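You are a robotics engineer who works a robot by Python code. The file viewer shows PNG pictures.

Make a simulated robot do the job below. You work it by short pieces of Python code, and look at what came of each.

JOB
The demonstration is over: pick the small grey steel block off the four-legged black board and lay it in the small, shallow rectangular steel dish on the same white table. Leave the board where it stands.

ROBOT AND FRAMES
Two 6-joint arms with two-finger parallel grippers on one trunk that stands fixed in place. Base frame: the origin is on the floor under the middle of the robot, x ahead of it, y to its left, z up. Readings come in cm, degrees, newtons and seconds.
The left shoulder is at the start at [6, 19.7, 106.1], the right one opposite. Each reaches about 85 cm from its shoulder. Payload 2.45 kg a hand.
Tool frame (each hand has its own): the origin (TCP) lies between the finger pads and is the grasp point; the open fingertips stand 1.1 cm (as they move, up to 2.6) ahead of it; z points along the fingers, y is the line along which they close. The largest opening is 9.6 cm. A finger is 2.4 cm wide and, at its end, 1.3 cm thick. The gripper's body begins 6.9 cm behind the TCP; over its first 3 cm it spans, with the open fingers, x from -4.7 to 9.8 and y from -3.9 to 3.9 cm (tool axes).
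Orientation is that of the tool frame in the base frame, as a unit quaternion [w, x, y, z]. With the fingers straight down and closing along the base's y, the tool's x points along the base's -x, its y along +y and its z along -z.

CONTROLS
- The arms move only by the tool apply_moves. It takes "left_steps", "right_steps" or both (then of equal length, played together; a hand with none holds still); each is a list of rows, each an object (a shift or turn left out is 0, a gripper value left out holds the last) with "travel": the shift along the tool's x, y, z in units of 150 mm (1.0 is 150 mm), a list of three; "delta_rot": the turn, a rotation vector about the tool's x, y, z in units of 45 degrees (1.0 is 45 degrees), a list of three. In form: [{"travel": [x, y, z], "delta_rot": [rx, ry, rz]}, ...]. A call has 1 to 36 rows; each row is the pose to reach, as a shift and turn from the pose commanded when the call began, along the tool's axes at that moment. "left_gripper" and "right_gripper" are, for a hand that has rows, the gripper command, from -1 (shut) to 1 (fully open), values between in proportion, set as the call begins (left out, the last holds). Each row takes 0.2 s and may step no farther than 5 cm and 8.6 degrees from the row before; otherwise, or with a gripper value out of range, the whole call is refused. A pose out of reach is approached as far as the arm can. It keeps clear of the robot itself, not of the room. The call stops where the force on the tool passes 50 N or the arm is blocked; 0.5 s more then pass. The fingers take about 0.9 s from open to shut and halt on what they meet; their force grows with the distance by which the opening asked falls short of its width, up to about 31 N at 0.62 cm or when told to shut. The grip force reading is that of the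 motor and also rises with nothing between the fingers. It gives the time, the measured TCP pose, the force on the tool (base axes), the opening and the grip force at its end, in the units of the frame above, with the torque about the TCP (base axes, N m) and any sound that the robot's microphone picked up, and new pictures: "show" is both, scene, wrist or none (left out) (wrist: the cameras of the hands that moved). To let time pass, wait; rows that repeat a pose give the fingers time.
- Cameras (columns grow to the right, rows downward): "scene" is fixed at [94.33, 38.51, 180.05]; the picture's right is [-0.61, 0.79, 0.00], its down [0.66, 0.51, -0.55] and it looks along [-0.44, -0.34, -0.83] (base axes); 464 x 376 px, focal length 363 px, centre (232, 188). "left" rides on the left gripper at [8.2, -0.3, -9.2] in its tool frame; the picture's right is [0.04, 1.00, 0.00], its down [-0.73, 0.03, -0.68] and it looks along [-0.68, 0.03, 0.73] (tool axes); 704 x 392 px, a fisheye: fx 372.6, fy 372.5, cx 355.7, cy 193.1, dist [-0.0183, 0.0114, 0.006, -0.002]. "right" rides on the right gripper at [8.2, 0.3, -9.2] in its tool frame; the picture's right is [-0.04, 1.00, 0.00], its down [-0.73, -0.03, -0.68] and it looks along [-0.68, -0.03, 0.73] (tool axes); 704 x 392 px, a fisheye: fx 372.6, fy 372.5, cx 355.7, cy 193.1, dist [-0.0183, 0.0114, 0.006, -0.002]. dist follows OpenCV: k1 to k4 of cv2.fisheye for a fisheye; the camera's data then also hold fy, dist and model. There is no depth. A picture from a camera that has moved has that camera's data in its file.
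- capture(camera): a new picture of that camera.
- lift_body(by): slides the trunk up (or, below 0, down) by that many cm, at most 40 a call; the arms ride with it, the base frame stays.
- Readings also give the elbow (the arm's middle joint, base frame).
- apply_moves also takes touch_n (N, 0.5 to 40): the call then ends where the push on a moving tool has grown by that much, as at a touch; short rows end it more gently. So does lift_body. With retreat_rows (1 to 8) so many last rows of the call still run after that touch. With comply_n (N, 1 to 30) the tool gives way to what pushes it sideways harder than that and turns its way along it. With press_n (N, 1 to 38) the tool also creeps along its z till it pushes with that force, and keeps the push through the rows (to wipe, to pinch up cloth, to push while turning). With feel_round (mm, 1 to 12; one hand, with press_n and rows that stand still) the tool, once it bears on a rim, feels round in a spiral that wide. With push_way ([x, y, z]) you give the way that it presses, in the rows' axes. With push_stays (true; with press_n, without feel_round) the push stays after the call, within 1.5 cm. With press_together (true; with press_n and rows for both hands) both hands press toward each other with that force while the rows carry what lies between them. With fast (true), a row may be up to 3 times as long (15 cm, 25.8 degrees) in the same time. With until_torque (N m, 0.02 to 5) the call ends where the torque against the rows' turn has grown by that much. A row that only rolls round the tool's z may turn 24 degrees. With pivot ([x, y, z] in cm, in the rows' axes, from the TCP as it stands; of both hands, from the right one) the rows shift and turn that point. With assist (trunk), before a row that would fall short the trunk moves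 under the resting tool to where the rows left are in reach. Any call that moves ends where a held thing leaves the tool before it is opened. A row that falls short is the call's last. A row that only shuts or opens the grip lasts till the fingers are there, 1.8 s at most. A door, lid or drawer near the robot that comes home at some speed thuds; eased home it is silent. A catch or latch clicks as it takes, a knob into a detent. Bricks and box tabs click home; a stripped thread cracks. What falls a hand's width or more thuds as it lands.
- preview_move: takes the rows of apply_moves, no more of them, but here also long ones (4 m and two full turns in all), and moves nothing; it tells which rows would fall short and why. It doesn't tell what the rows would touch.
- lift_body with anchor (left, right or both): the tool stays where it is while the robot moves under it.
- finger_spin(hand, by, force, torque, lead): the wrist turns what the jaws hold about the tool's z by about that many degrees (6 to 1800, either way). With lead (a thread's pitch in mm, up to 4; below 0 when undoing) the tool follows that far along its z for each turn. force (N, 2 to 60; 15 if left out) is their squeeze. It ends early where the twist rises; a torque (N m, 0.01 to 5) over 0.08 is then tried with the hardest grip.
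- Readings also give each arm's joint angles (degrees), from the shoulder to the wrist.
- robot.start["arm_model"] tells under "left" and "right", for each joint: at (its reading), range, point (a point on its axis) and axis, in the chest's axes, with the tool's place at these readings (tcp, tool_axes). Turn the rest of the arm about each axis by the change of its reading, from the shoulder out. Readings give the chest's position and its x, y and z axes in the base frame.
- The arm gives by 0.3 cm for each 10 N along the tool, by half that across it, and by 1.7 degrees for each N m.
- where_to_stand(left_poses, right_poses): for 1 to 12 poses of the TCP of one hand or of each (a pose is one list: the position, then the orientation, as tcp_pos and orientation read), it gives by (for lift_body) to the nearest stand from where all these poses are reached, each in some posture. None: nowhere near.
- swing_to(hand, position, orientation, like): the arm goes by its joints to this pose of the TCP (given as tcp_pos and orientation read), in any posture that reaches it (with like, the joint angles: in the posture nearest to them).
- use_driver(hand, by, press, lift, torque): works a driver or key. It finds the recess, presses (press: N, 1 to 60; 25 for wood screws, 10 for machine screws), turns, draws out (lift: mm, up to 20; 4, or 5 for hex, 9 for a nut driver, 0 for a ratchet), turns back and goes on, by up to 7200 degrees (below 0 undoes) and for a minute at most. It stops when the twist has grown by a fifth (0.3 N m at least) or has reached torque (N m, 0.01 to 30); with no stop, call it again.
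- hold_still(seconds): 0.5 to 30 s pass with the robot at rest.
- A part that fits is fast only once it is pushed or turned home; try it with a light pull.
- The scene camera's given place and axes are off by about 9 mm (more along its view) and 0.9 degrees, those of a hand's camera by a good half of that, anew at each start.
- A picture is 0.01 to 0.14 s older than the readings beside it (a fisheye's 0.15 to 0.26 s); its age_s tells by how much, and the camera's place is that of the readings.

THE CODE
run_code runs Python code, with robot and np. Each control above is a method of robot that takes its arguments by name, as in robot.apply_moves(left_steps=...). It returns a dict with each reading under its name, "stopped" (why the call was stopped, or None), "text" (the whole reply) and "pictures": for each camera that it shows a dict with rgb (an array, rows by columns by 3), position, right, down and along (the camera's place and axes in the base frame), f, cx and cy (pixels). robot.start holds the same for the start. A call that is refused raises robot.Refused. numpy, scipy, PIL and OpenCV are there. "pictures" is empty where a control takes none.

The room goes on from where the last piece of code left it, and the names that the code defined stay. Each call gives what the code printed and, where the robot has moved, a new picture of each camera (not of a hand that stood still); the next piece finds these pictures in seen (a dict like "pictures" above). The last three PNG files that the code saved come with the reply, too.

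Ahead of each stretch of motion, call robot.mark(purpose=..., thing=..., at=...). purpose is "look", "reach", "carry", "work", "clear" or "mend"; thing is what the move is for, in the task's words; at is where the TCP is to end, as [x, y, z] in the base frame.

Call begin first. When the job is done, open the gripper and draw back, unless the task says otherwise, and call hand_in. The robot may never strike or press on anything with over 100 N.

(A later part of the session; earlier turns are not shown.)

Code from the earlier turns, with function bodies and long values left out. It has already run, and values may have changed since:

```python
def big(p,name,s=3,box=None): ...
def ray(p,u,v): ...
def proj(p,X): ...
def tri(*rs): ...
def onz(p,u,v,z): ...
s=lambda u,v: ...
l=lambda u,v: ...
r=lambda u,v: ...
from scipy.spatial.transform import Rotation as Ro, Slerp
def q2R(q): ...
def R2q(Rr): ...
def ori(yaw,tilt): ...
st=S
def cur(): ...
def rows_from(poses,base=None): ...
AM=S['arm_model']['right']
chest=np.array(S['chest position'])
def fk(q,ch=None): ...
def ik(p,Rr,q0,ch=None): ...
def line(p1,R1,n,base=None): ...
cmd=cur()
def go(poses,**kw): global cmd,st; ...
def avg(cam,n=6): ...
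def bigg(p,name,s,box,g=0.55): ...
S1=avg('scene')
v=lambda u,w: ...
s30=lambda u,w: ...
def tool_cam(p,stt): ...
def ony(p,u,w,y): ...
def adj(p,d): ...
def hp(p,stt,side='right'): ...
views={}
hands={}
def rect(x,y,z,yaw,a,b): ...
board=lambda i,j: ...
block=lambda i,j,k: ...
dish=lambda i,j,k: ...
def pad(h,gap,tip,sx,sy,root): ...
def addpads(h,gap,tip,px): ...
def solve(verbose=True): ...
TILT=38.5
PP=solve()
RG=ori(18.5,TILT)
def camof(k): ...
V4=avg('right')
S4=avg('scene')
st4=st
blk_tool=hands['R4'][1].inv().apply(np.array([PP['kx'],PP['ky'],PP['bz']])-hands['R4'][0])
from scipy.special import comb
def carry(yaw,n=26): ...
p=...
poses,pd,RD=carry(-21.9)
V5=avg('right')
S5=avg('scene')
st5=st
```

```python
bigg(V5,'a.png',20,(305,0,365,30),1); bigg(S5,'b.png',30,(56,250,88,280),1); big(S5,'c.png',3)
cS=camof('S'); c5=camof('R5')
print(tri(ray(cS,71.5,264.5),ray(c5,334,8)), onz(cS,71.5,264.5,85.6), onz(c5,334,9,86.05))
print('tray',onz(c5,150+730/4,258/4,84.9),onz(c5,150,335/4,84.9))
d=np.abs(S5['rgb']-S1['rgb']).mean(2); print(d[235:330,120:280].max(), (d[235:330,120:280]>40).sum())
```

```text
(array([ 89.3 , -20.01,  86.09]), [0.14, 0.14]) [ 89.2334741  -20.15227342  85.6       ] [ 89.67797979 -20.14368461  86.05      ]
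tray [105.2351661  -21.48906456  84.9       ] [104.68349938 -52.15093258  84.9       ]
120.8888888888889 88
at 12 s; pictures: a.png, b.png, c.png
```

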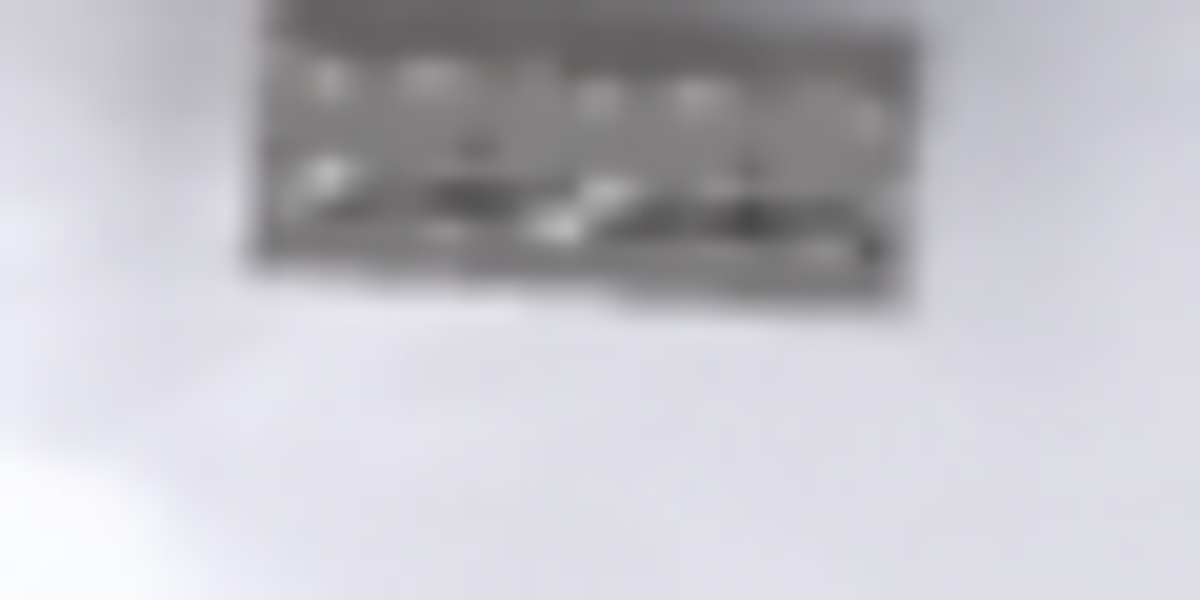

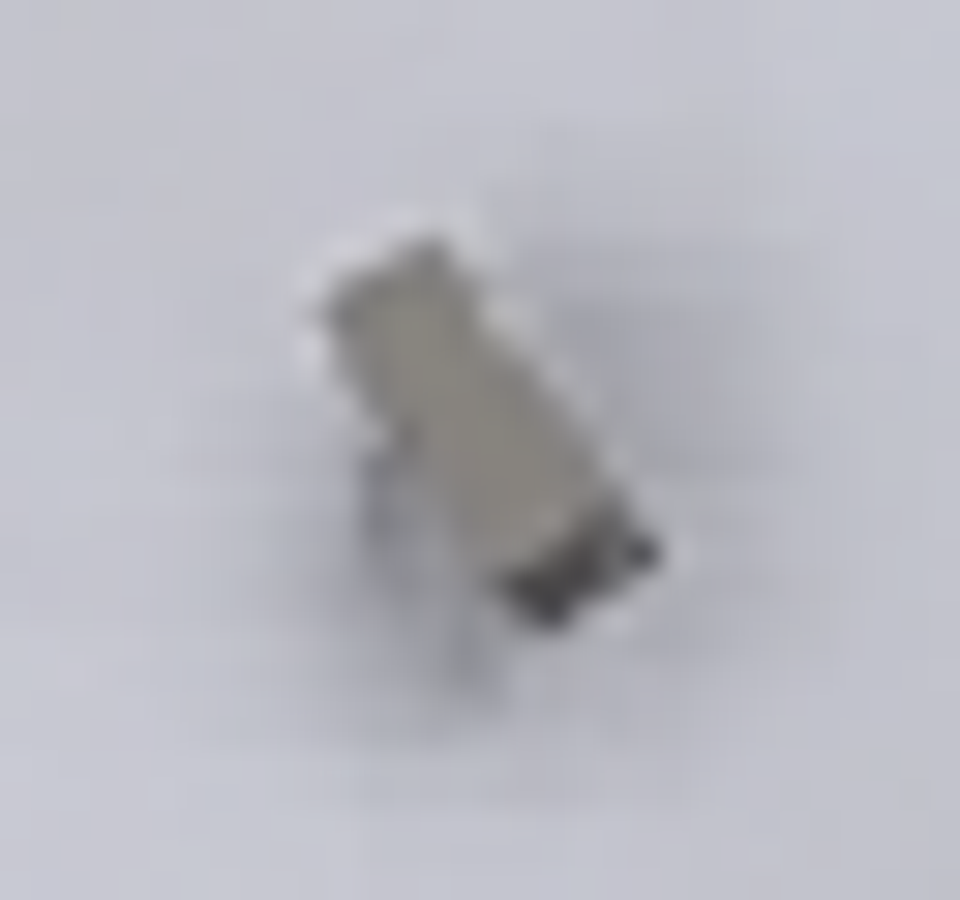

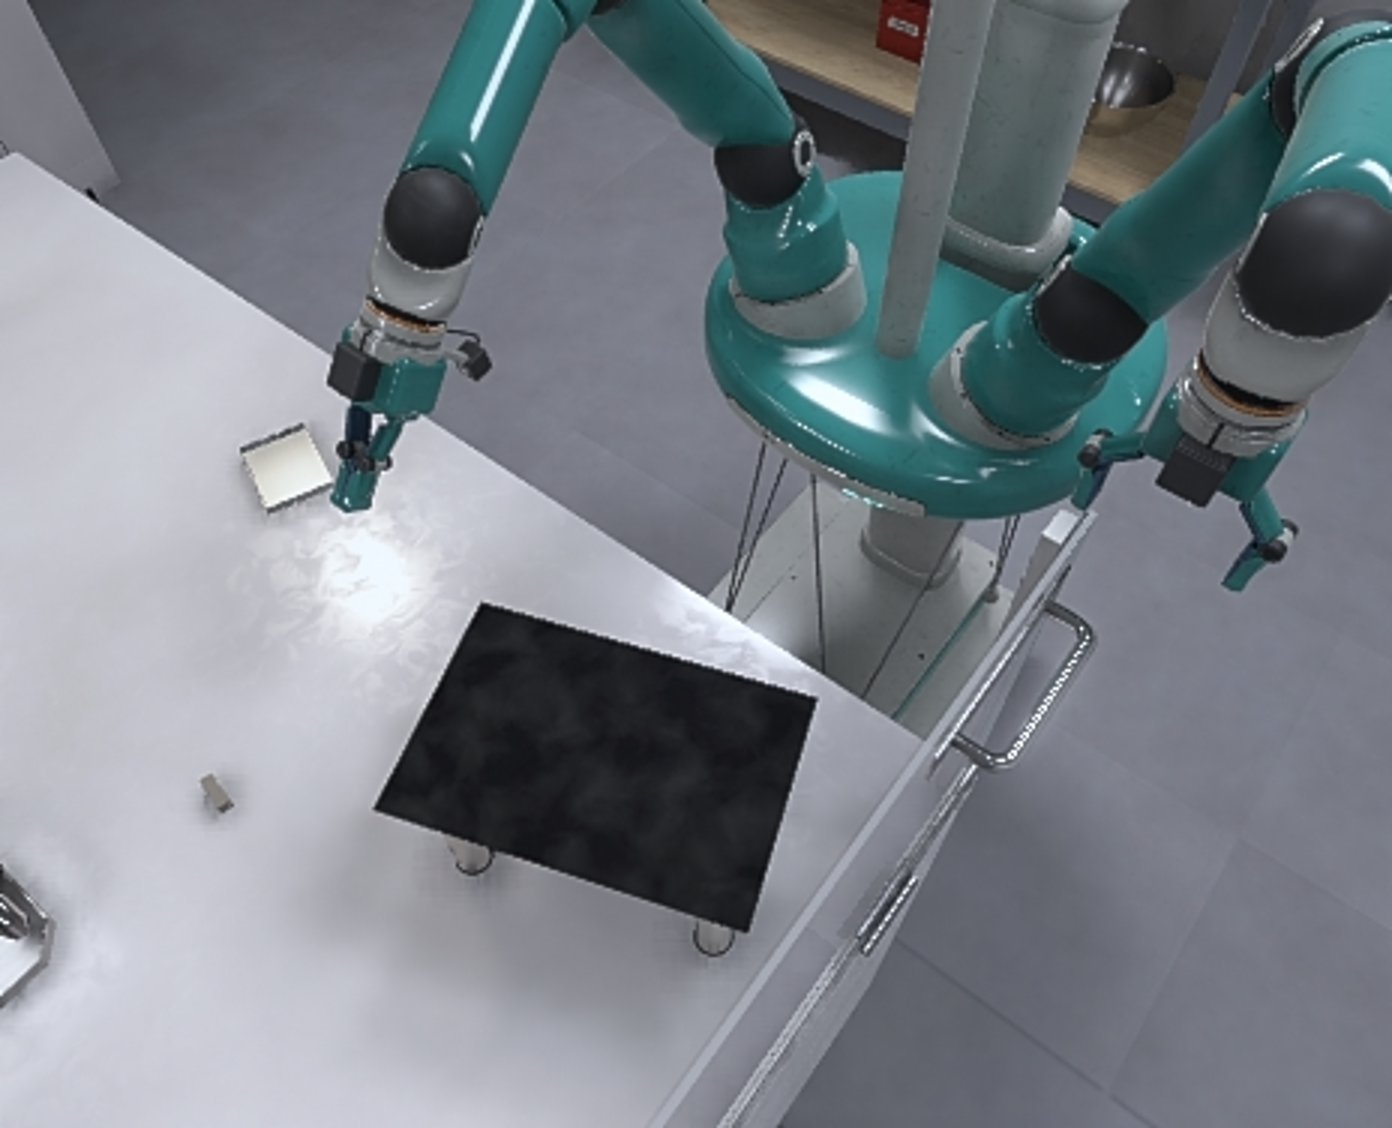

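```python
def tcam(k):
    c=camof(k); t,Rr=hands[k]; q=dict(c); q['position']=Rr.inv().apply(c['position']-t)
    for kk in('right','down','along'): q[kk]=Rr.inv().apply(c[kk])
    return q
def onx(p,u,w,x):
    o,d=ray(p,u,w); return (o+d*(x-o[0])/d[0]).round(2)
T4=tcam('R4'); T2=tcam('R2')
for T,px in [(T2,[((226,432),(1164,398)),((287,712),(1125,684)),((40,885),(1378,842)),((152,1180),(1288,1145))]),(T4,[((405,395),(985,372)),((456,680),(953,660)),((293,833),(1118,800)),((366,1137),(1068,1113))])]:
    for sx,(a,b) in zip((1,-1,1,-1),px):
        A=onx(T,220+a[0]/5,20+a[1]/5,sx*1.14);B=onx(T,220+b[0]/5,20+b[1]/5,sx*1.14); print(A,B,round(B[1]-A[1],2))
    print()
for ijk in [(-1,-1,1),(1,-1,1),(1,-1,0),(-1,-1,0)]: print(hands['R4'][1].inv().apply(block(*ijk)(PP)-hands['R4'][0]).round(2))
for u,w in [(435,232),(322,305),(497,585),(615,495)]: print(onz(cS,56+u/30,250+w/30,86.3).round(2))
for u,w in [(245,268),(908,318)]: print(onz(c5,305+u/20,w/20,86.3).round(2))
for u,w in [(920,30)]: print(onz(c5,305+u/20,w/20,84.9).round(2))
bigg(V4,'a.png',9,(270,65,440,185),0.5); bigg(S5,'b.png',14,(95,90,175,180),0.6); bigg(V5,'c.png',6,(260,80,460,280),0.7)
```

```text
[ 1.14 -2.99  2.2 ] [1.14 2.94 2.13] 5.93
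[-1.14 -2.98  2.2 ] [-1.14  2.91  2.14] 5.89
[ 1.14 -3.1  -1.98] [ 1.14  3.07 -2.03] 6.17
[-1.14 -3.15 -1.94] [-1.14  3.08 -1.98] 6.23

[ 1.14 -1.83  2.53] [1.14 1.88 2.53] 3.71
[-1.14 -1.76  2.49] [-1.14  1.76  2.5 ] 3.52
[ 1.14 -1.89 -1.68] [ 1.14  1.91 -1.67] 3.8
[-1.14 -1.93 -1.63] [-1.14  1.92 -1.64] 3.85

[ 0.95 -1.7   1.35]
[-0.12 -1.71  2.21]
[ 0.59 -1.71  3.11]
[ 1.67 -1.7   2.25]
[ 88.17 -21.52  86.3 ]
[ 89.26 -21.76  86.3 ]
[ 90.   -18.34  86.3 ]
[ 88.81 -18.18  86.3 ]
[ 89.99 -22.04  86.3 ]
[ 90.86 -18.37  86.3 ]
[ 89.9  -18.23  84.9 ]
at 12 s; pictures: a.png, b.png, c.png
```

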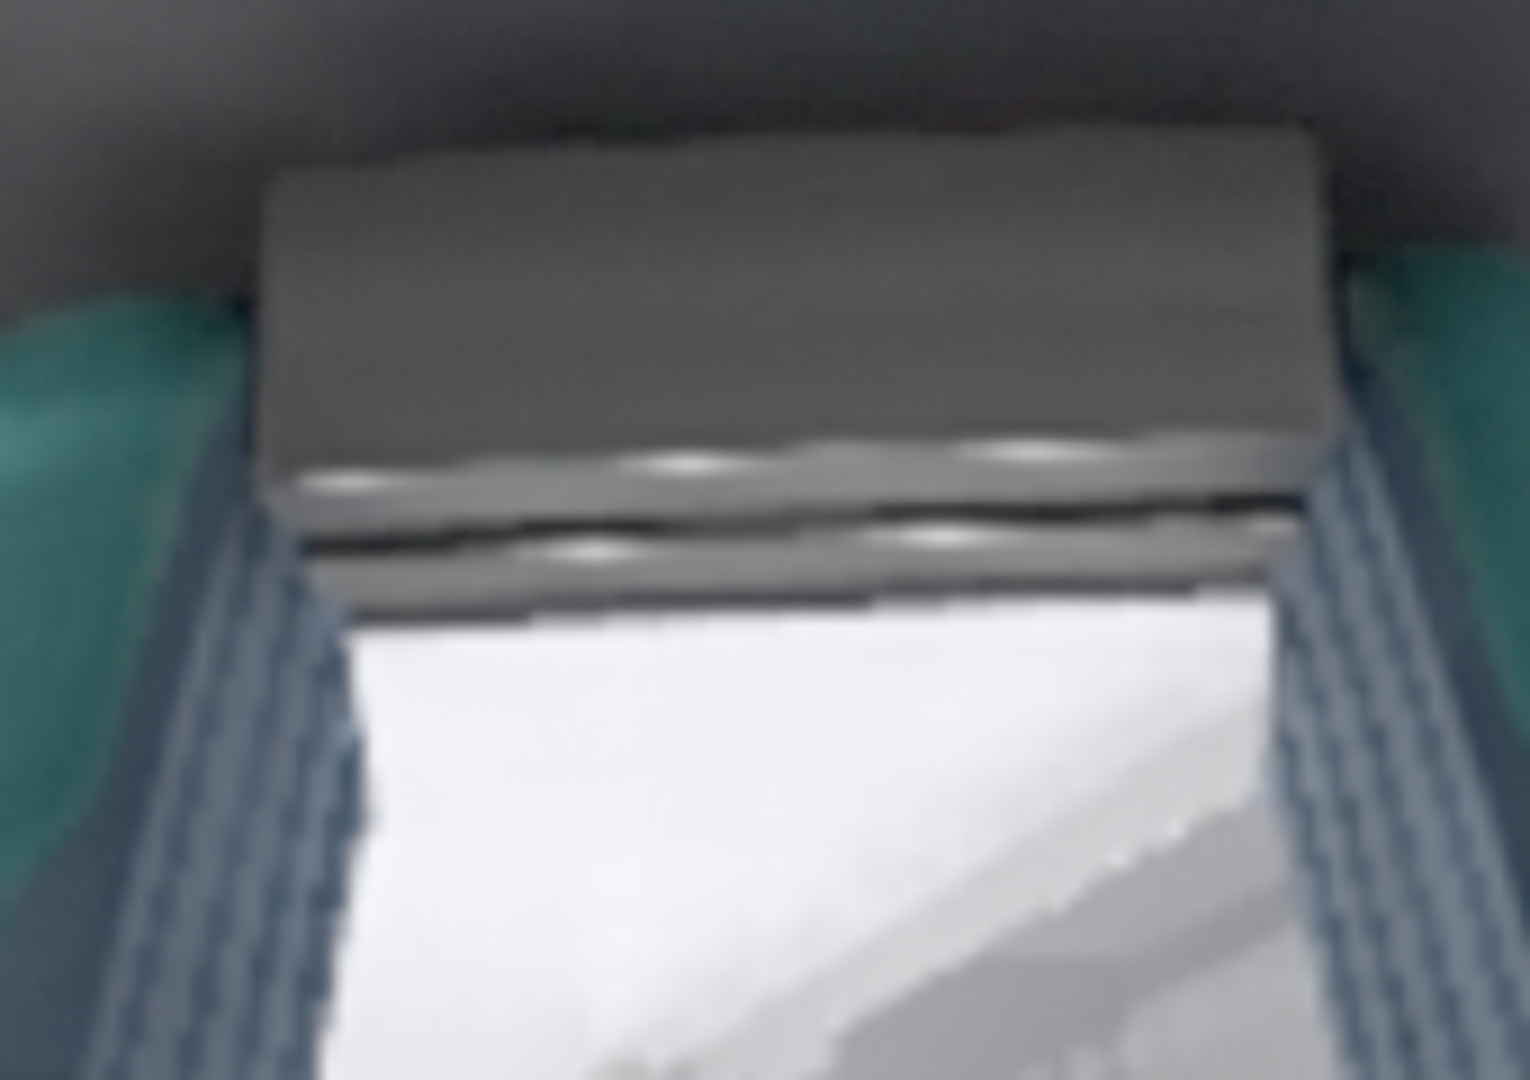

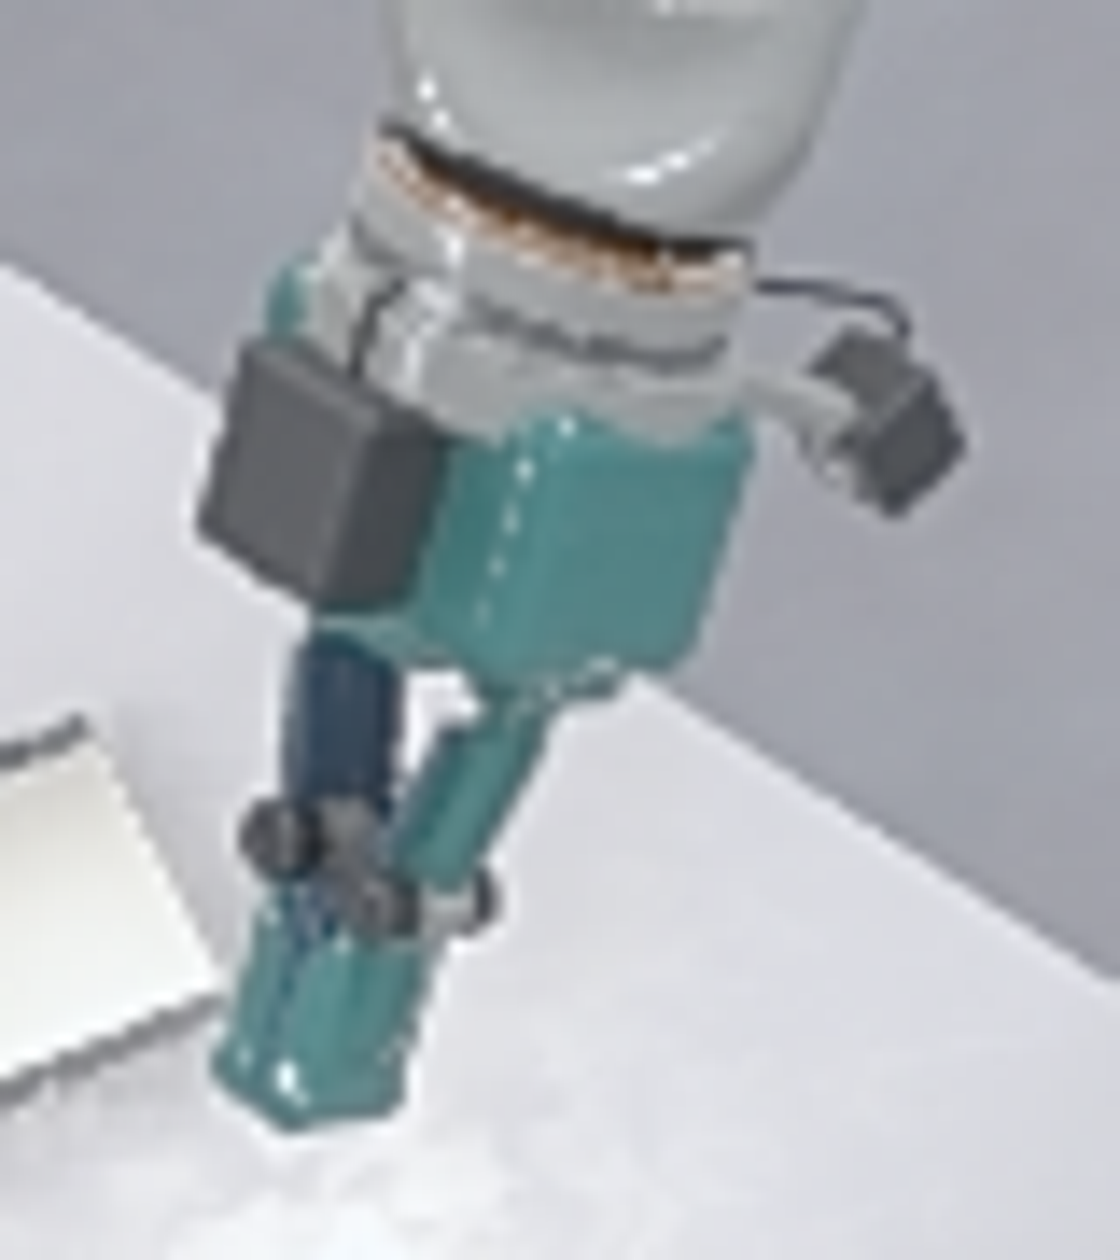

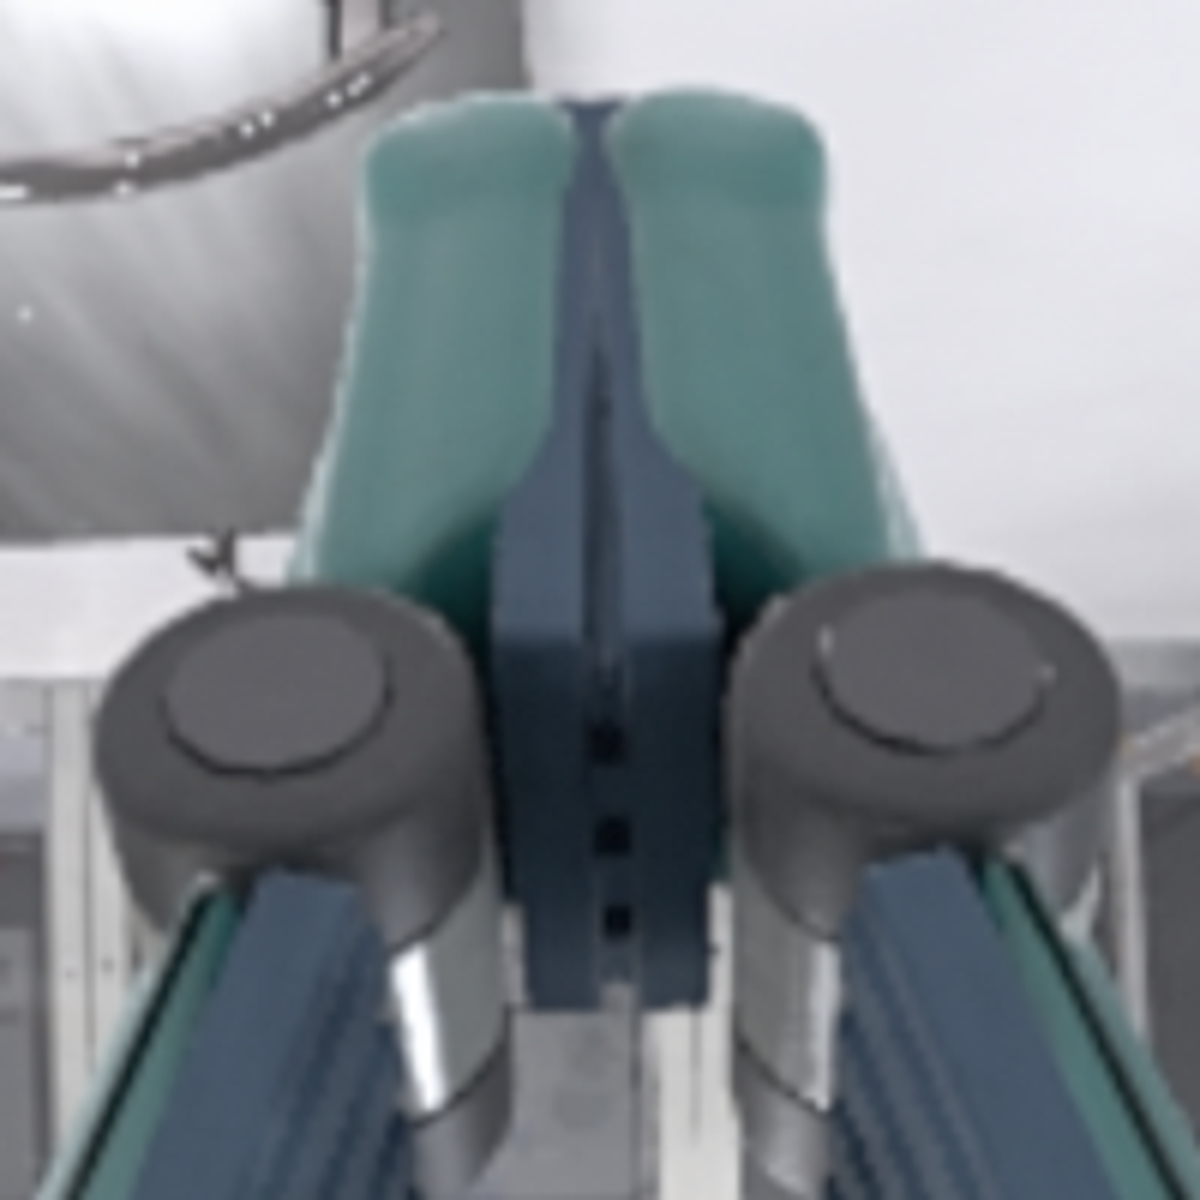

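```python
t5,R5=hands['R5']; qS=dict(cS); qS['position']=R5.inv().apply(cS['position']-t5)
for kk in('right','down','along'): qS[kk]=R5.inv().apply(cS[kk])
for u,w in [(322,606),(195,527),(365,400),(245,335)]: print('box',onx(qS,95+u/14,90+w/14,-4.7))
print('knuckle',ony(qS,95+385/14,90+905/14,1.2), ony(qS,95+275/14,90+838/14,-1.2))
def oriU(yaw,t): return ori(yaw,t)*Ro.from_euler('z',180,degrees=True)
K=np.array([89.15,-19.95,85.2])
for dz in (-8,-10):
  for yaw in (-12,-8):
    for t in (64,66,68,70):
        Rr=oriU(yaw,t); f=np.array([np.cos(np.radians(yaw)),np.sin(np.radians(yaw)),0])
        p=K+0.8*f+[0,0,.1]-Rr.apply([-1.2,0,2.52]); ch=chest+[0,0,dz]
        w=p-Rr.apply([0,0,22.16]); 
        q,c=ik(p,Rr,np.array([0,80,0,30,-40,20,-160.]),ch)
        print(dz,yaw,t,p.round(1),'dist',np.linalg.norm(w-ch-AM['point'][1]).round(2),q,c,'box',(p+Rr.apply([-4.7,0,-6.9]))[2].round(2))
        if dz==-10: print(robot.where_to_stand(right_poses=[list(p)+R2q(Rr)])['text'])
```

```text
box [-4.7   1.68 -8.02]
box [-4.7  -1.3  -7.97]
box [ -4.7    1.35 -11.45]
box [ -4.7   -1.37 -11.3 ]
knuckle [-0.65  1.2  -2.  ] [-1.   -1.2  -2.08]
-8 -12 64 [ 88.2 -19.8  87.5] dist 62.81 [  -3.1   86.2   -0.    13.1  -61.6   24.7 -133.3] 0.061 box 86.28
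-8 -12 66 [ 88.2 -19.7  87.4] dist 62.44 [  -3.1   86.8    0.    13.1  -66.2   23.5 -128.9] 0.0 box 85.93
-8 -12 68 [ 88.1 -19.7  87.4] dist 62.11 [  -2.9   82.2   -0.    24.6  -87.3   20.8 -106.9] 0.0 box 85.58
-8 -12 70 [ 88.  -19.7  87.3] dist 61.81 [  -2.7   80.9   -0.    29.1 -101.5   20.6  -92.5] 0.0 box 85.23
-8 -8 64 [ 88.2 -19.8  87.5] dist 62.48 [  -2.    85.7    0.    13.1  -52.4   22.1 -144. ] 0.002 box 86.28
-8 -8 66 [ 88.1 -19.8  87.4] dist 62.1 [  -1.8   81.    -0.    24.6  -73.7   17.4 -122. ] 0.0 box 85.93
-8 -8 68 [ 88.1 -19.8  87.4] dist 61.76 [  -1.6   79.4    0.    29.8  -91.7   16.  -103.9] 0.0 box 85.58
-8 -8 70 [ 88.  -19.8  87.3] dist 61.46 [  -1.4   78.5    0.    33.3 -108.1   16.1  -87.4] 0.0 box 85.23
-10 -12 64 [ 88.2 -19.8  87.5] dist 62.81 [  -3.7   84.5   -0.    13.1  -59.    26.1 -136. ] 0.06 box 86.28
by: None
-10 -12 66 [ 88.2 -19.7  87.4] dist 62.42 [  -3.7   85.1   -0.    13.1  -63.2   24.8 -132.1] 0.0 box 85.93
by: None
-10 -12 68 [ 88.1 -19.7  87.4] dist 62.06 [  -3.5   80.1    0.    25.4  -84.    21.5 -110.2] 0.0 box 85.58
by: None
-10 -12 70 [ 88.  -19.7  87.3] dist 61.74 [ -3.4  78.7  -0.   30.1 -97.8  21.  -96.2] 0.0 box 85.23
by: None
-10 -8 64 [ 88.2 -19.8  87.5] dist 62.48 [  -2.6   83.9   -0.    13.1  -50.1   23.6 -146.5] 0.002 box 86.28
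by: None
-10 -8 66 [ 88.1 -19.8  87.4] dist 62.08 [  -2.4   79.1   -0.    25.1  -69.7   18.5 -126. ] 0.0 box 85.93
by: None
-10 -8 68 [ 88.1 -19.8  87.4] dist 61.71 [  -2.3   77.4   -0.    30.4  -86.7   16.6 -108.9] 0.0 box 85.58
by: None
-10 -8 70 [ 88.  -19.8  87.3] dist 61.38 [  -2.1   76.4    0.    34.1 -102.9   16.3  -92.6] 0.0 box 85.23
by: None
at 12 s; pictures: scene
```

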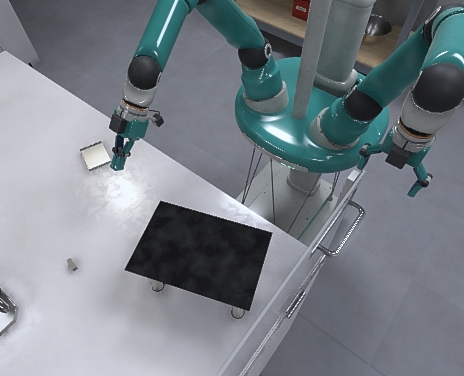

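```python
YW=-12; f=np.array([np.cos(np.radians(YW)),np.sin(np.radians(YW)),0])
RU=oriU(YW,70); pg2=K+1.0*f+[0,0,.1]-RU.apply([-1.2,0,2.52]); pre2=pg2-3*f+[0,0,3.5]; hi=pre2+[0,0,10]
n=32; poses=[]; p0=cmd[0]
def trap(u,a=0.2):
    v=1/(1-a)
    return v*u*u/(2*a) if u<a else (1-v*(1-u)**2/(2*a) if u>1-a else v*(u-a/2))
R00=ori(0.45,38.8); print((R00.inv()*cmd[1]).as_rotvec(degrees=True))
for i in range(1,n+1):
    e=trap(i/n); poses.append((p0+(hi-p0)*e, ori(0.45+(YW-0.45)*e,38.8+(68-38.8)*e)*Ro.from_euler('z',-180*e,degrees=True)))
def dboard(X):
    l=Ro.from_euler('z',-PP['byaw'],degrees=True).apply(np.array(X)-[PP['bx'],PP['by'],PP['bz']])
    return np.linalg.norm([max(abs(l[0])-PP['ba'],0),max(abs(l[1])-PP['bb'],0),max(l[2],0)])
q=np.array(st['right_joint angles']); last=cmd[1]
for p,Rr in poses:
    q,c=ik(p,Rr,q); pts=fk(q)[0]
    print(p.round(1),q,c,'step',round(np.degrees((last.inv()*Rr).magnitude()),1),'wrist',round(min(dboard(pts[3]+(pts[5]-pts[3])*u) for u in np.linspace(0,1,20)),1),'cam',dboard(p+Rr.apply([9,0,-9.5])).round(1)); last=Rr
print(robot.preview_move(right_steps=rows_from(poses,cmd))['text'])
for p,Rr in[(pre2,poses[-1][1]),(pg2,RU)]:
    q,c=ik(p,Rr,q,chest-[0,0,10]); pts=fk(q,chest-[0,0,10])[0]; print(q,c,pts[[3,5]].round(1),min(dboard(pts[3]+(pts[5]-pts[3])*u) for u in np.linspace(0,1,20)))
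```

```text
[-0.08657196  0.00869212 -0.0055836 ]
[ 65.8 -17.9 109.7] [-10.8  28.9   0.   85.7 -41.1  34.8  30.6] 0.0 step 0.5 wrist 31.6 cam 19.8
[ 66.  -18.  109.6] [-10.7  29.1  -0.   85.6 -41.5  34.5  29.4] 0.0 step 1.6 wrist 31.4 cam 19.7
[ 66.3 -18.  109.5] [-10.6  29.5  -0.   85.5 -42.3  33.9  27.5] 0.0 step 2.6 wrist 31.1 cam 19.7
[ 66.7 -18.  109.3] [-10.4  30.    0.   85.2 -43.4  33.2  24.8] 0.0 step 3.7 wrist 30.8 cam 19.6
[ 67.3 -18.  109.1] [-10.2  30.8   0.   84.9 -44.9  32.2  21.4] 0.0 step 4.8 wrist 30.2 cam 19.6
[ 67.9 -18.1 108.8] [-10.   31.7  -0.   84.5 -46.9  31.1  17.3] 0.0 step 5.8 wrist 29.5 cam 19.6
[ 68.7 -18.1 108.4] [ -9.8  32.7  -0.   83.9 -49.2  30.   12.8] 0.0 step 6.7 wrist 28.9 cam 19.7
[ 69.4 -18.2 108.1] [ -9.5  33.8  -0.   83.3 -51.8  28.8   8.4] 0.0 step 6.8 wrist 28.1 cam 19.9
[ 70.2 -18.2 107.7] [ -9.3  35.    0.   82.7 -54.6  27.8   4.2] 0.0 step 6.8 wrist 27.3 cam 20.1
[ 71.  -18.3 107.4] [ -9.   36.1   0.   82.  -57.5  26.8   0.1] 0.0 step 6.8 wrist 26.5 cam 20.4
[ 71.7 -18.3 107. ] [ -8.8  37.3  -0.   81.2 -60.6  26.   -3.8] 0.0 step 6.8 wrist 25.8 cam 20.8
[ 72.5 -18.3 106.7] [ -8.6  38.6   0.   80.3 -63.8  25.2  -7.6] 0.0 step 6.8 wrist 24.9 cam 21.2
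[ 73.3 -18.4 106.3] [ -8.4  39.8   0.   79.4 -67.1  24.6 -11.3] 0.0 step 6.8 wrist 24.2 cam 21.5
[ 74.  -18.4 106. ] [ -8.1  41.1  -0.   78.4 -70.6  24.  -14.9] 0.0 step 6.8 wrist 23.4 cam 21.9
[ 74.8 -18.5 105.6] [ -7.9  42.5   0.   77.3 -74.   23.6 -18.5] 0.0 step 6.8 wrist 22.5 cam 22.3
[ 75.5 -18.5 105.3] [ -7.7  43.8  -0.   76.1 -77.5  23.2 -22.1] 0.0 step 6.8 wrist 21.8 cam 22.7
[ 76.3 -18.6 104.9] [ -7.5  45.2  -0.   74.8 -80.9  23.  -25.8] 0.0 step 6.9 wrist 21.0 cam 23.0
[ 77.1 -18.6 104.6] [ -7.3  46.7   0.   73.5 -84.3  22.9 -29.5] 0.0 step 6.9 wrist 20.1 cam 23.2
[ 77.8 -18.7 104.2] [ -7.1  48.2   0.   72.  -87.5  22.8 -33.3] 0.0 step 6.9 wrist 19.3 cam 23.5
[ 78.6 -18.7 103.9] [ -6.9  49.7   0.   70.4 -90.6  22.9 -37.4] 0.0 step 6.9 wrist 18.6 cam 23.6
[ 79.3 -18.8 103.5] [ -6.7  51.3   0.   68.7 -93.5  22.9 -41.6] 0.0 step 6.9 wrist 17.8 cam 23.7
[ 80.1 -18.8 103.2] [ -6.6  53.    0.   66.9 -96.2  23.1 -46.1] 0.0 step 6.9 wrist 16.9 cam 23.6
[ 80.9 -18.9 102.8] [ -6.4  54.7   0.   64.9 -98.7  23.3 -50.8] 0.0 step 6.9 wrist 16.1 cam 23.4
[ 81.6 -18.9 102.5] [  -6.2   56.5    0.    62.8 -100.8   23.5  -55.8] 0.0 step 6.9 wrist 15.3 cam 23.1
[ 82.4 -19.  102.1] [  -6.    58.3    0.    60.4 -102.7   23.7  -61.1] 0.0 step 6.9 wrist 14.6 cam 22.6
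[ 83.1 -19.  101.8] [  -5.9   60.2   -0.    57.9 -104.3   23.9  -66.7] 0.0 step 6.8 wrist 13.9 cam 22.1
[ 83.8 -19.  101.5] [  -5.7   62.    -0.    55.5 -105.4   24.   -71.9] 0.0 step 6.0 wrist 13.2 cam 21.5
[ 84.3 -19.1 101.2] [  -5.6   63.5   -0.    53.4 -106.1   24.1  -76.3] 0.0 step 4.9 wrist 12.7 cam 20.9
[ 84.7 -19.1 101. ] [  -5.5   64.7   -0.    51.6 -106.5   24.2  -79.9] 0.0 step 3.8 wrist 12.4 cam 20.5
[ 85.  -19.1 100.9] [  -5.4   65.6    0.    50.3 -106.7   24.2  -82.6] 0.0 step 2.7 wrist 12.1 cam 20.1
[ 85.2 -19.1 100.8] [  -5.4   66.2   -0.    49.5 -106.8   24.3  -84.3] 0.0 step 1.6 wrist 11.9 cam 19.9
[ 85.3 -19.1 100.8] [  -5.4   66.4    0.    49.2 -106.8   24.3  -84.8] 0.0 step 0.5 wrist 11.8 cam 19.9
every row is in reach
[  -5.4   66.4   -0.    49.2 -106.8   24.3  -84.8] 0.0 [[ 38.  -20.4 106.7]
 [ 65.2 -14.8  99.1]] 8.0352188470696
[  -3.3   79.9   -0.    27.5  -94.1   20.8 -100.2] 0.0 [[ 39.6 -18.7  99.1]
 [ 67.8 -15.4  94.8]] 8.949522151010346
at 12 s; pictures: scene
```

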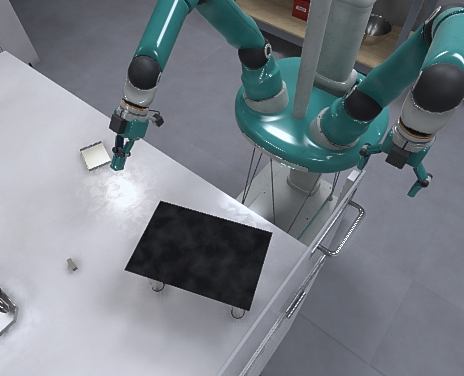

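```python
robot.mark(purpose='mend',thing='small grey steel block',at=hi.tolist())
go(poses,right_gripper=0.15)
V6=avg('right'); S6=avg('scene'); st6=st
views['R6'],hands['R6']=hp(V6,st6); print(hands['R6'][0],cmd[0],proj(camof('R6'),K))
big(V6,'a.png',2); big(S6,'b.png',3)
```

```text
time: 18.9
left_tcp_pos: [40.02, 36.82, 120.9]
left_orientation: [0.0, 0.0, 1.0, -0.001]
left_force: [-0.9, -0.2, 0.9]
left_moment: [0.0, 0.01, 0.03]
left_finger_gap: 9.61
left_finger_force: 0.1
left_joint angles: [5.6, 4.8, 0.0, 77.1, -20.0, 95.7, -8.0]
left_elbow: [12.41, 31.9, 136.79]
right_tcp_pos: [85.3, -19.15, 100.66]
right_orientation: [0.058, 0.826, -0.087, 0.554]
right_force: [0.4, 0.0, -0.2]
right_moment: [-0.01, 0.02, 0.02]
right_finger_gap: 5.57
right_finger_force: 0.1
right_joint angles: [-5.4, 66.2, 0.0, 49.1, -105.7, 24.2, -85.9]
right_elbow: [37.67, -20.0, 116.89]
right joints allow a turn about the tool's z of: [260.0, -80.0]
trunk travel left (down, up): [-53.6, 5.4]
chest position: [0.16, -0.01, 106.0]
chest axes: [[1.0, 0.0001, -0.0008], [-0.0001, 1.0, 0.0001], [0.0008, -0.0001, 1.0]]
[ 85.20266222 -19.1015989  100.65605037] [ 85.27888185 -19.12716844 100.78952191] [365.36425028 225.39554405]
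at 19 s; pictures: scene, right, a.png, b.png
```

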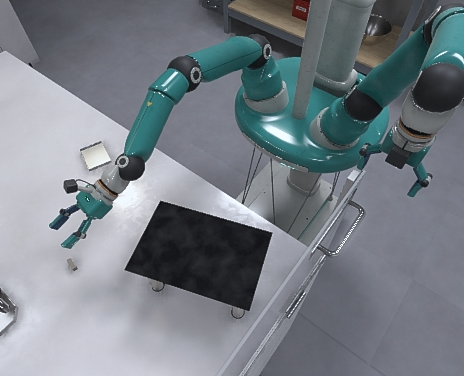

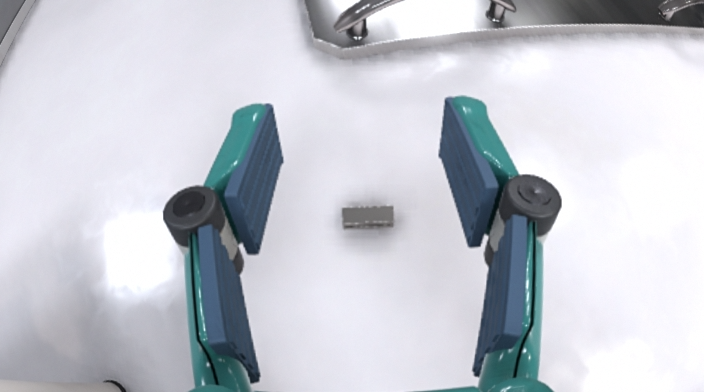

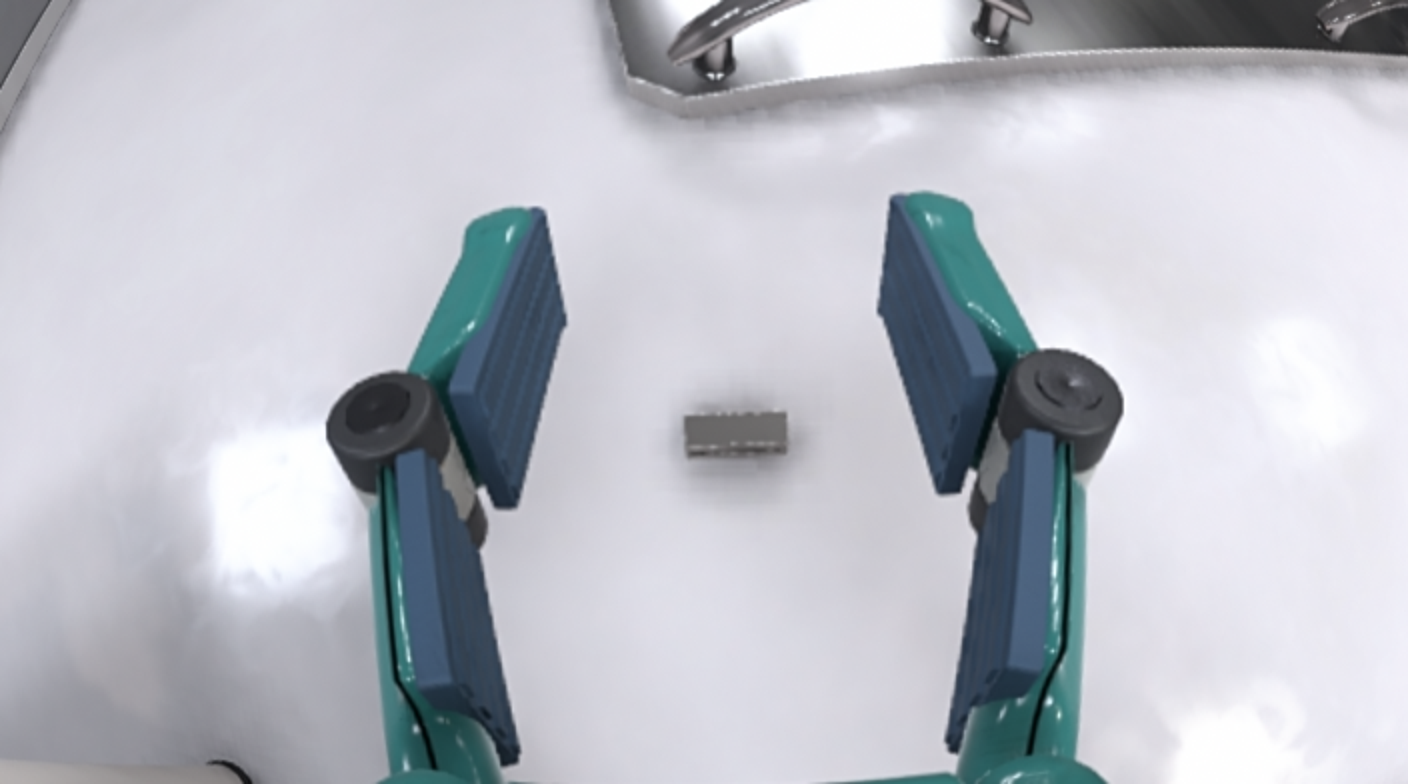

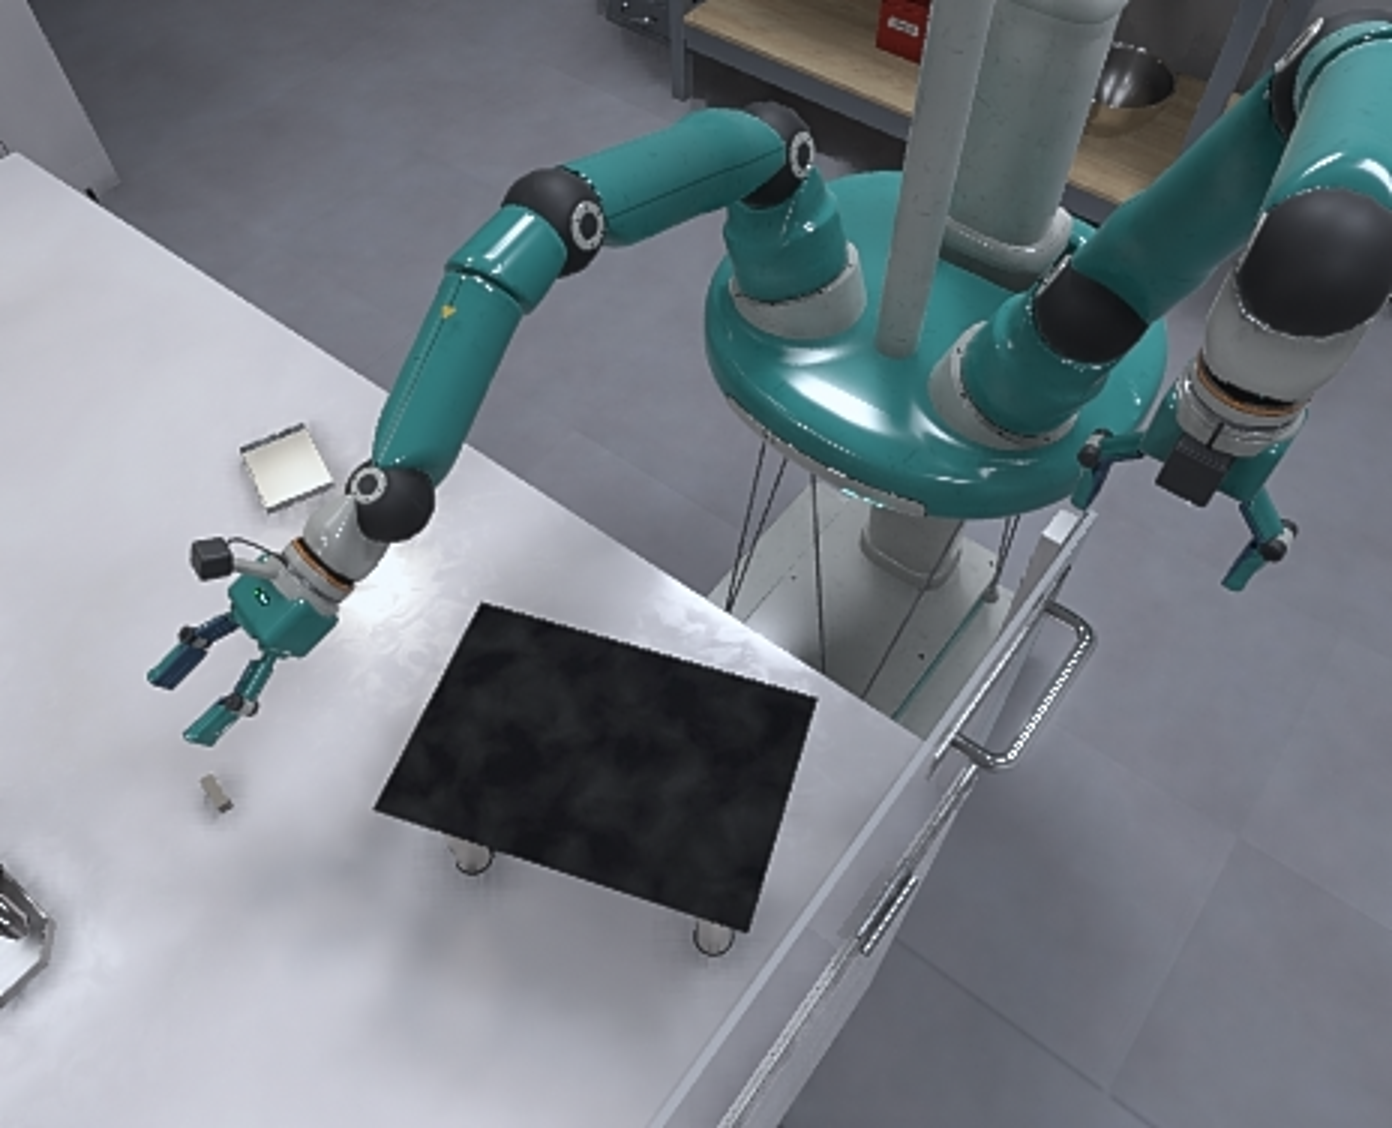

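```python
robot.mark(purpose='mend',thing='small grey steel block',at=pre2.tolist())
z0=st['chest position'][2]
st=robot.lift_body(by=-10,anchor='left'); print(st['text'])
cmd=(cmd[0]+[0,0,st['chest position'][2]-z0],cmd[1]); chest=np.array(st['chest position'])
V7=avg('right'); S7=avg('scene'); st7=st
views['R7'],hands['R7']=hp(V7,st7); print(hands['R7'][0],cmd[0],proj(camof('R7'),K))
bigg(V6,'a.png',14,(330,190,410,245),1); bigg(V7,'b.png',6,(250,70,480,220),1); bigg(S7,'c.png',7,(40,130,200,300),0.8)
```

```text
time: 20.6
left_tcp_pos: [40.12, 36.66, 120.73]
left_orientation: [0.0, 0.001, 1.0, -0.001]
left_force: [0.6, -0.1, 0.1]
left_moment: [-0.01, -0.01, -0.02]
left_finger_gap: 9.61
left_finger_force: 0.1
left_joint angles: [1.2, 10.6, 0.0, 54.3, -21.8, 113.1, -10.3]
left_elbow: [15.81, 30.87, 129.05]
left hand out of reach, approached as far as the arm can: row 1
right_tcp_pos: [85.17, -19.16, 93.33]
right_orientation: [0.058, 0.825, -0.087, 0.555]
right_force: [0.7, -0.7, 0.1]
right_moment: [-0.06, 0.01, -0.03]
right_finger_gap: 5.57
right_finger_force: 0.1
right_joint angles: [-5.4, 66.1, 0.0, 49.2, -105.9, 24.2, -85.7]
right_elbow: [38.06, -20.46, 109.37]
trunk travel left (down, up): [-46.1, 12.9]
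chest position: [0.11, 0.07, 98.56]
chest axes: [[1.0, 0.0001, -0.0007], [-0.0001, 1.0, 0.0], [0.0007, 0.0, 1.0]]
[ 85.16791766 -19.20335982  93.31356869] [ 85.27888185 -19.12716844  93.34952191] [361.30049995 177.25802392]
at 21 s; pictures: scene, right, a.png, b.png, c.png
```

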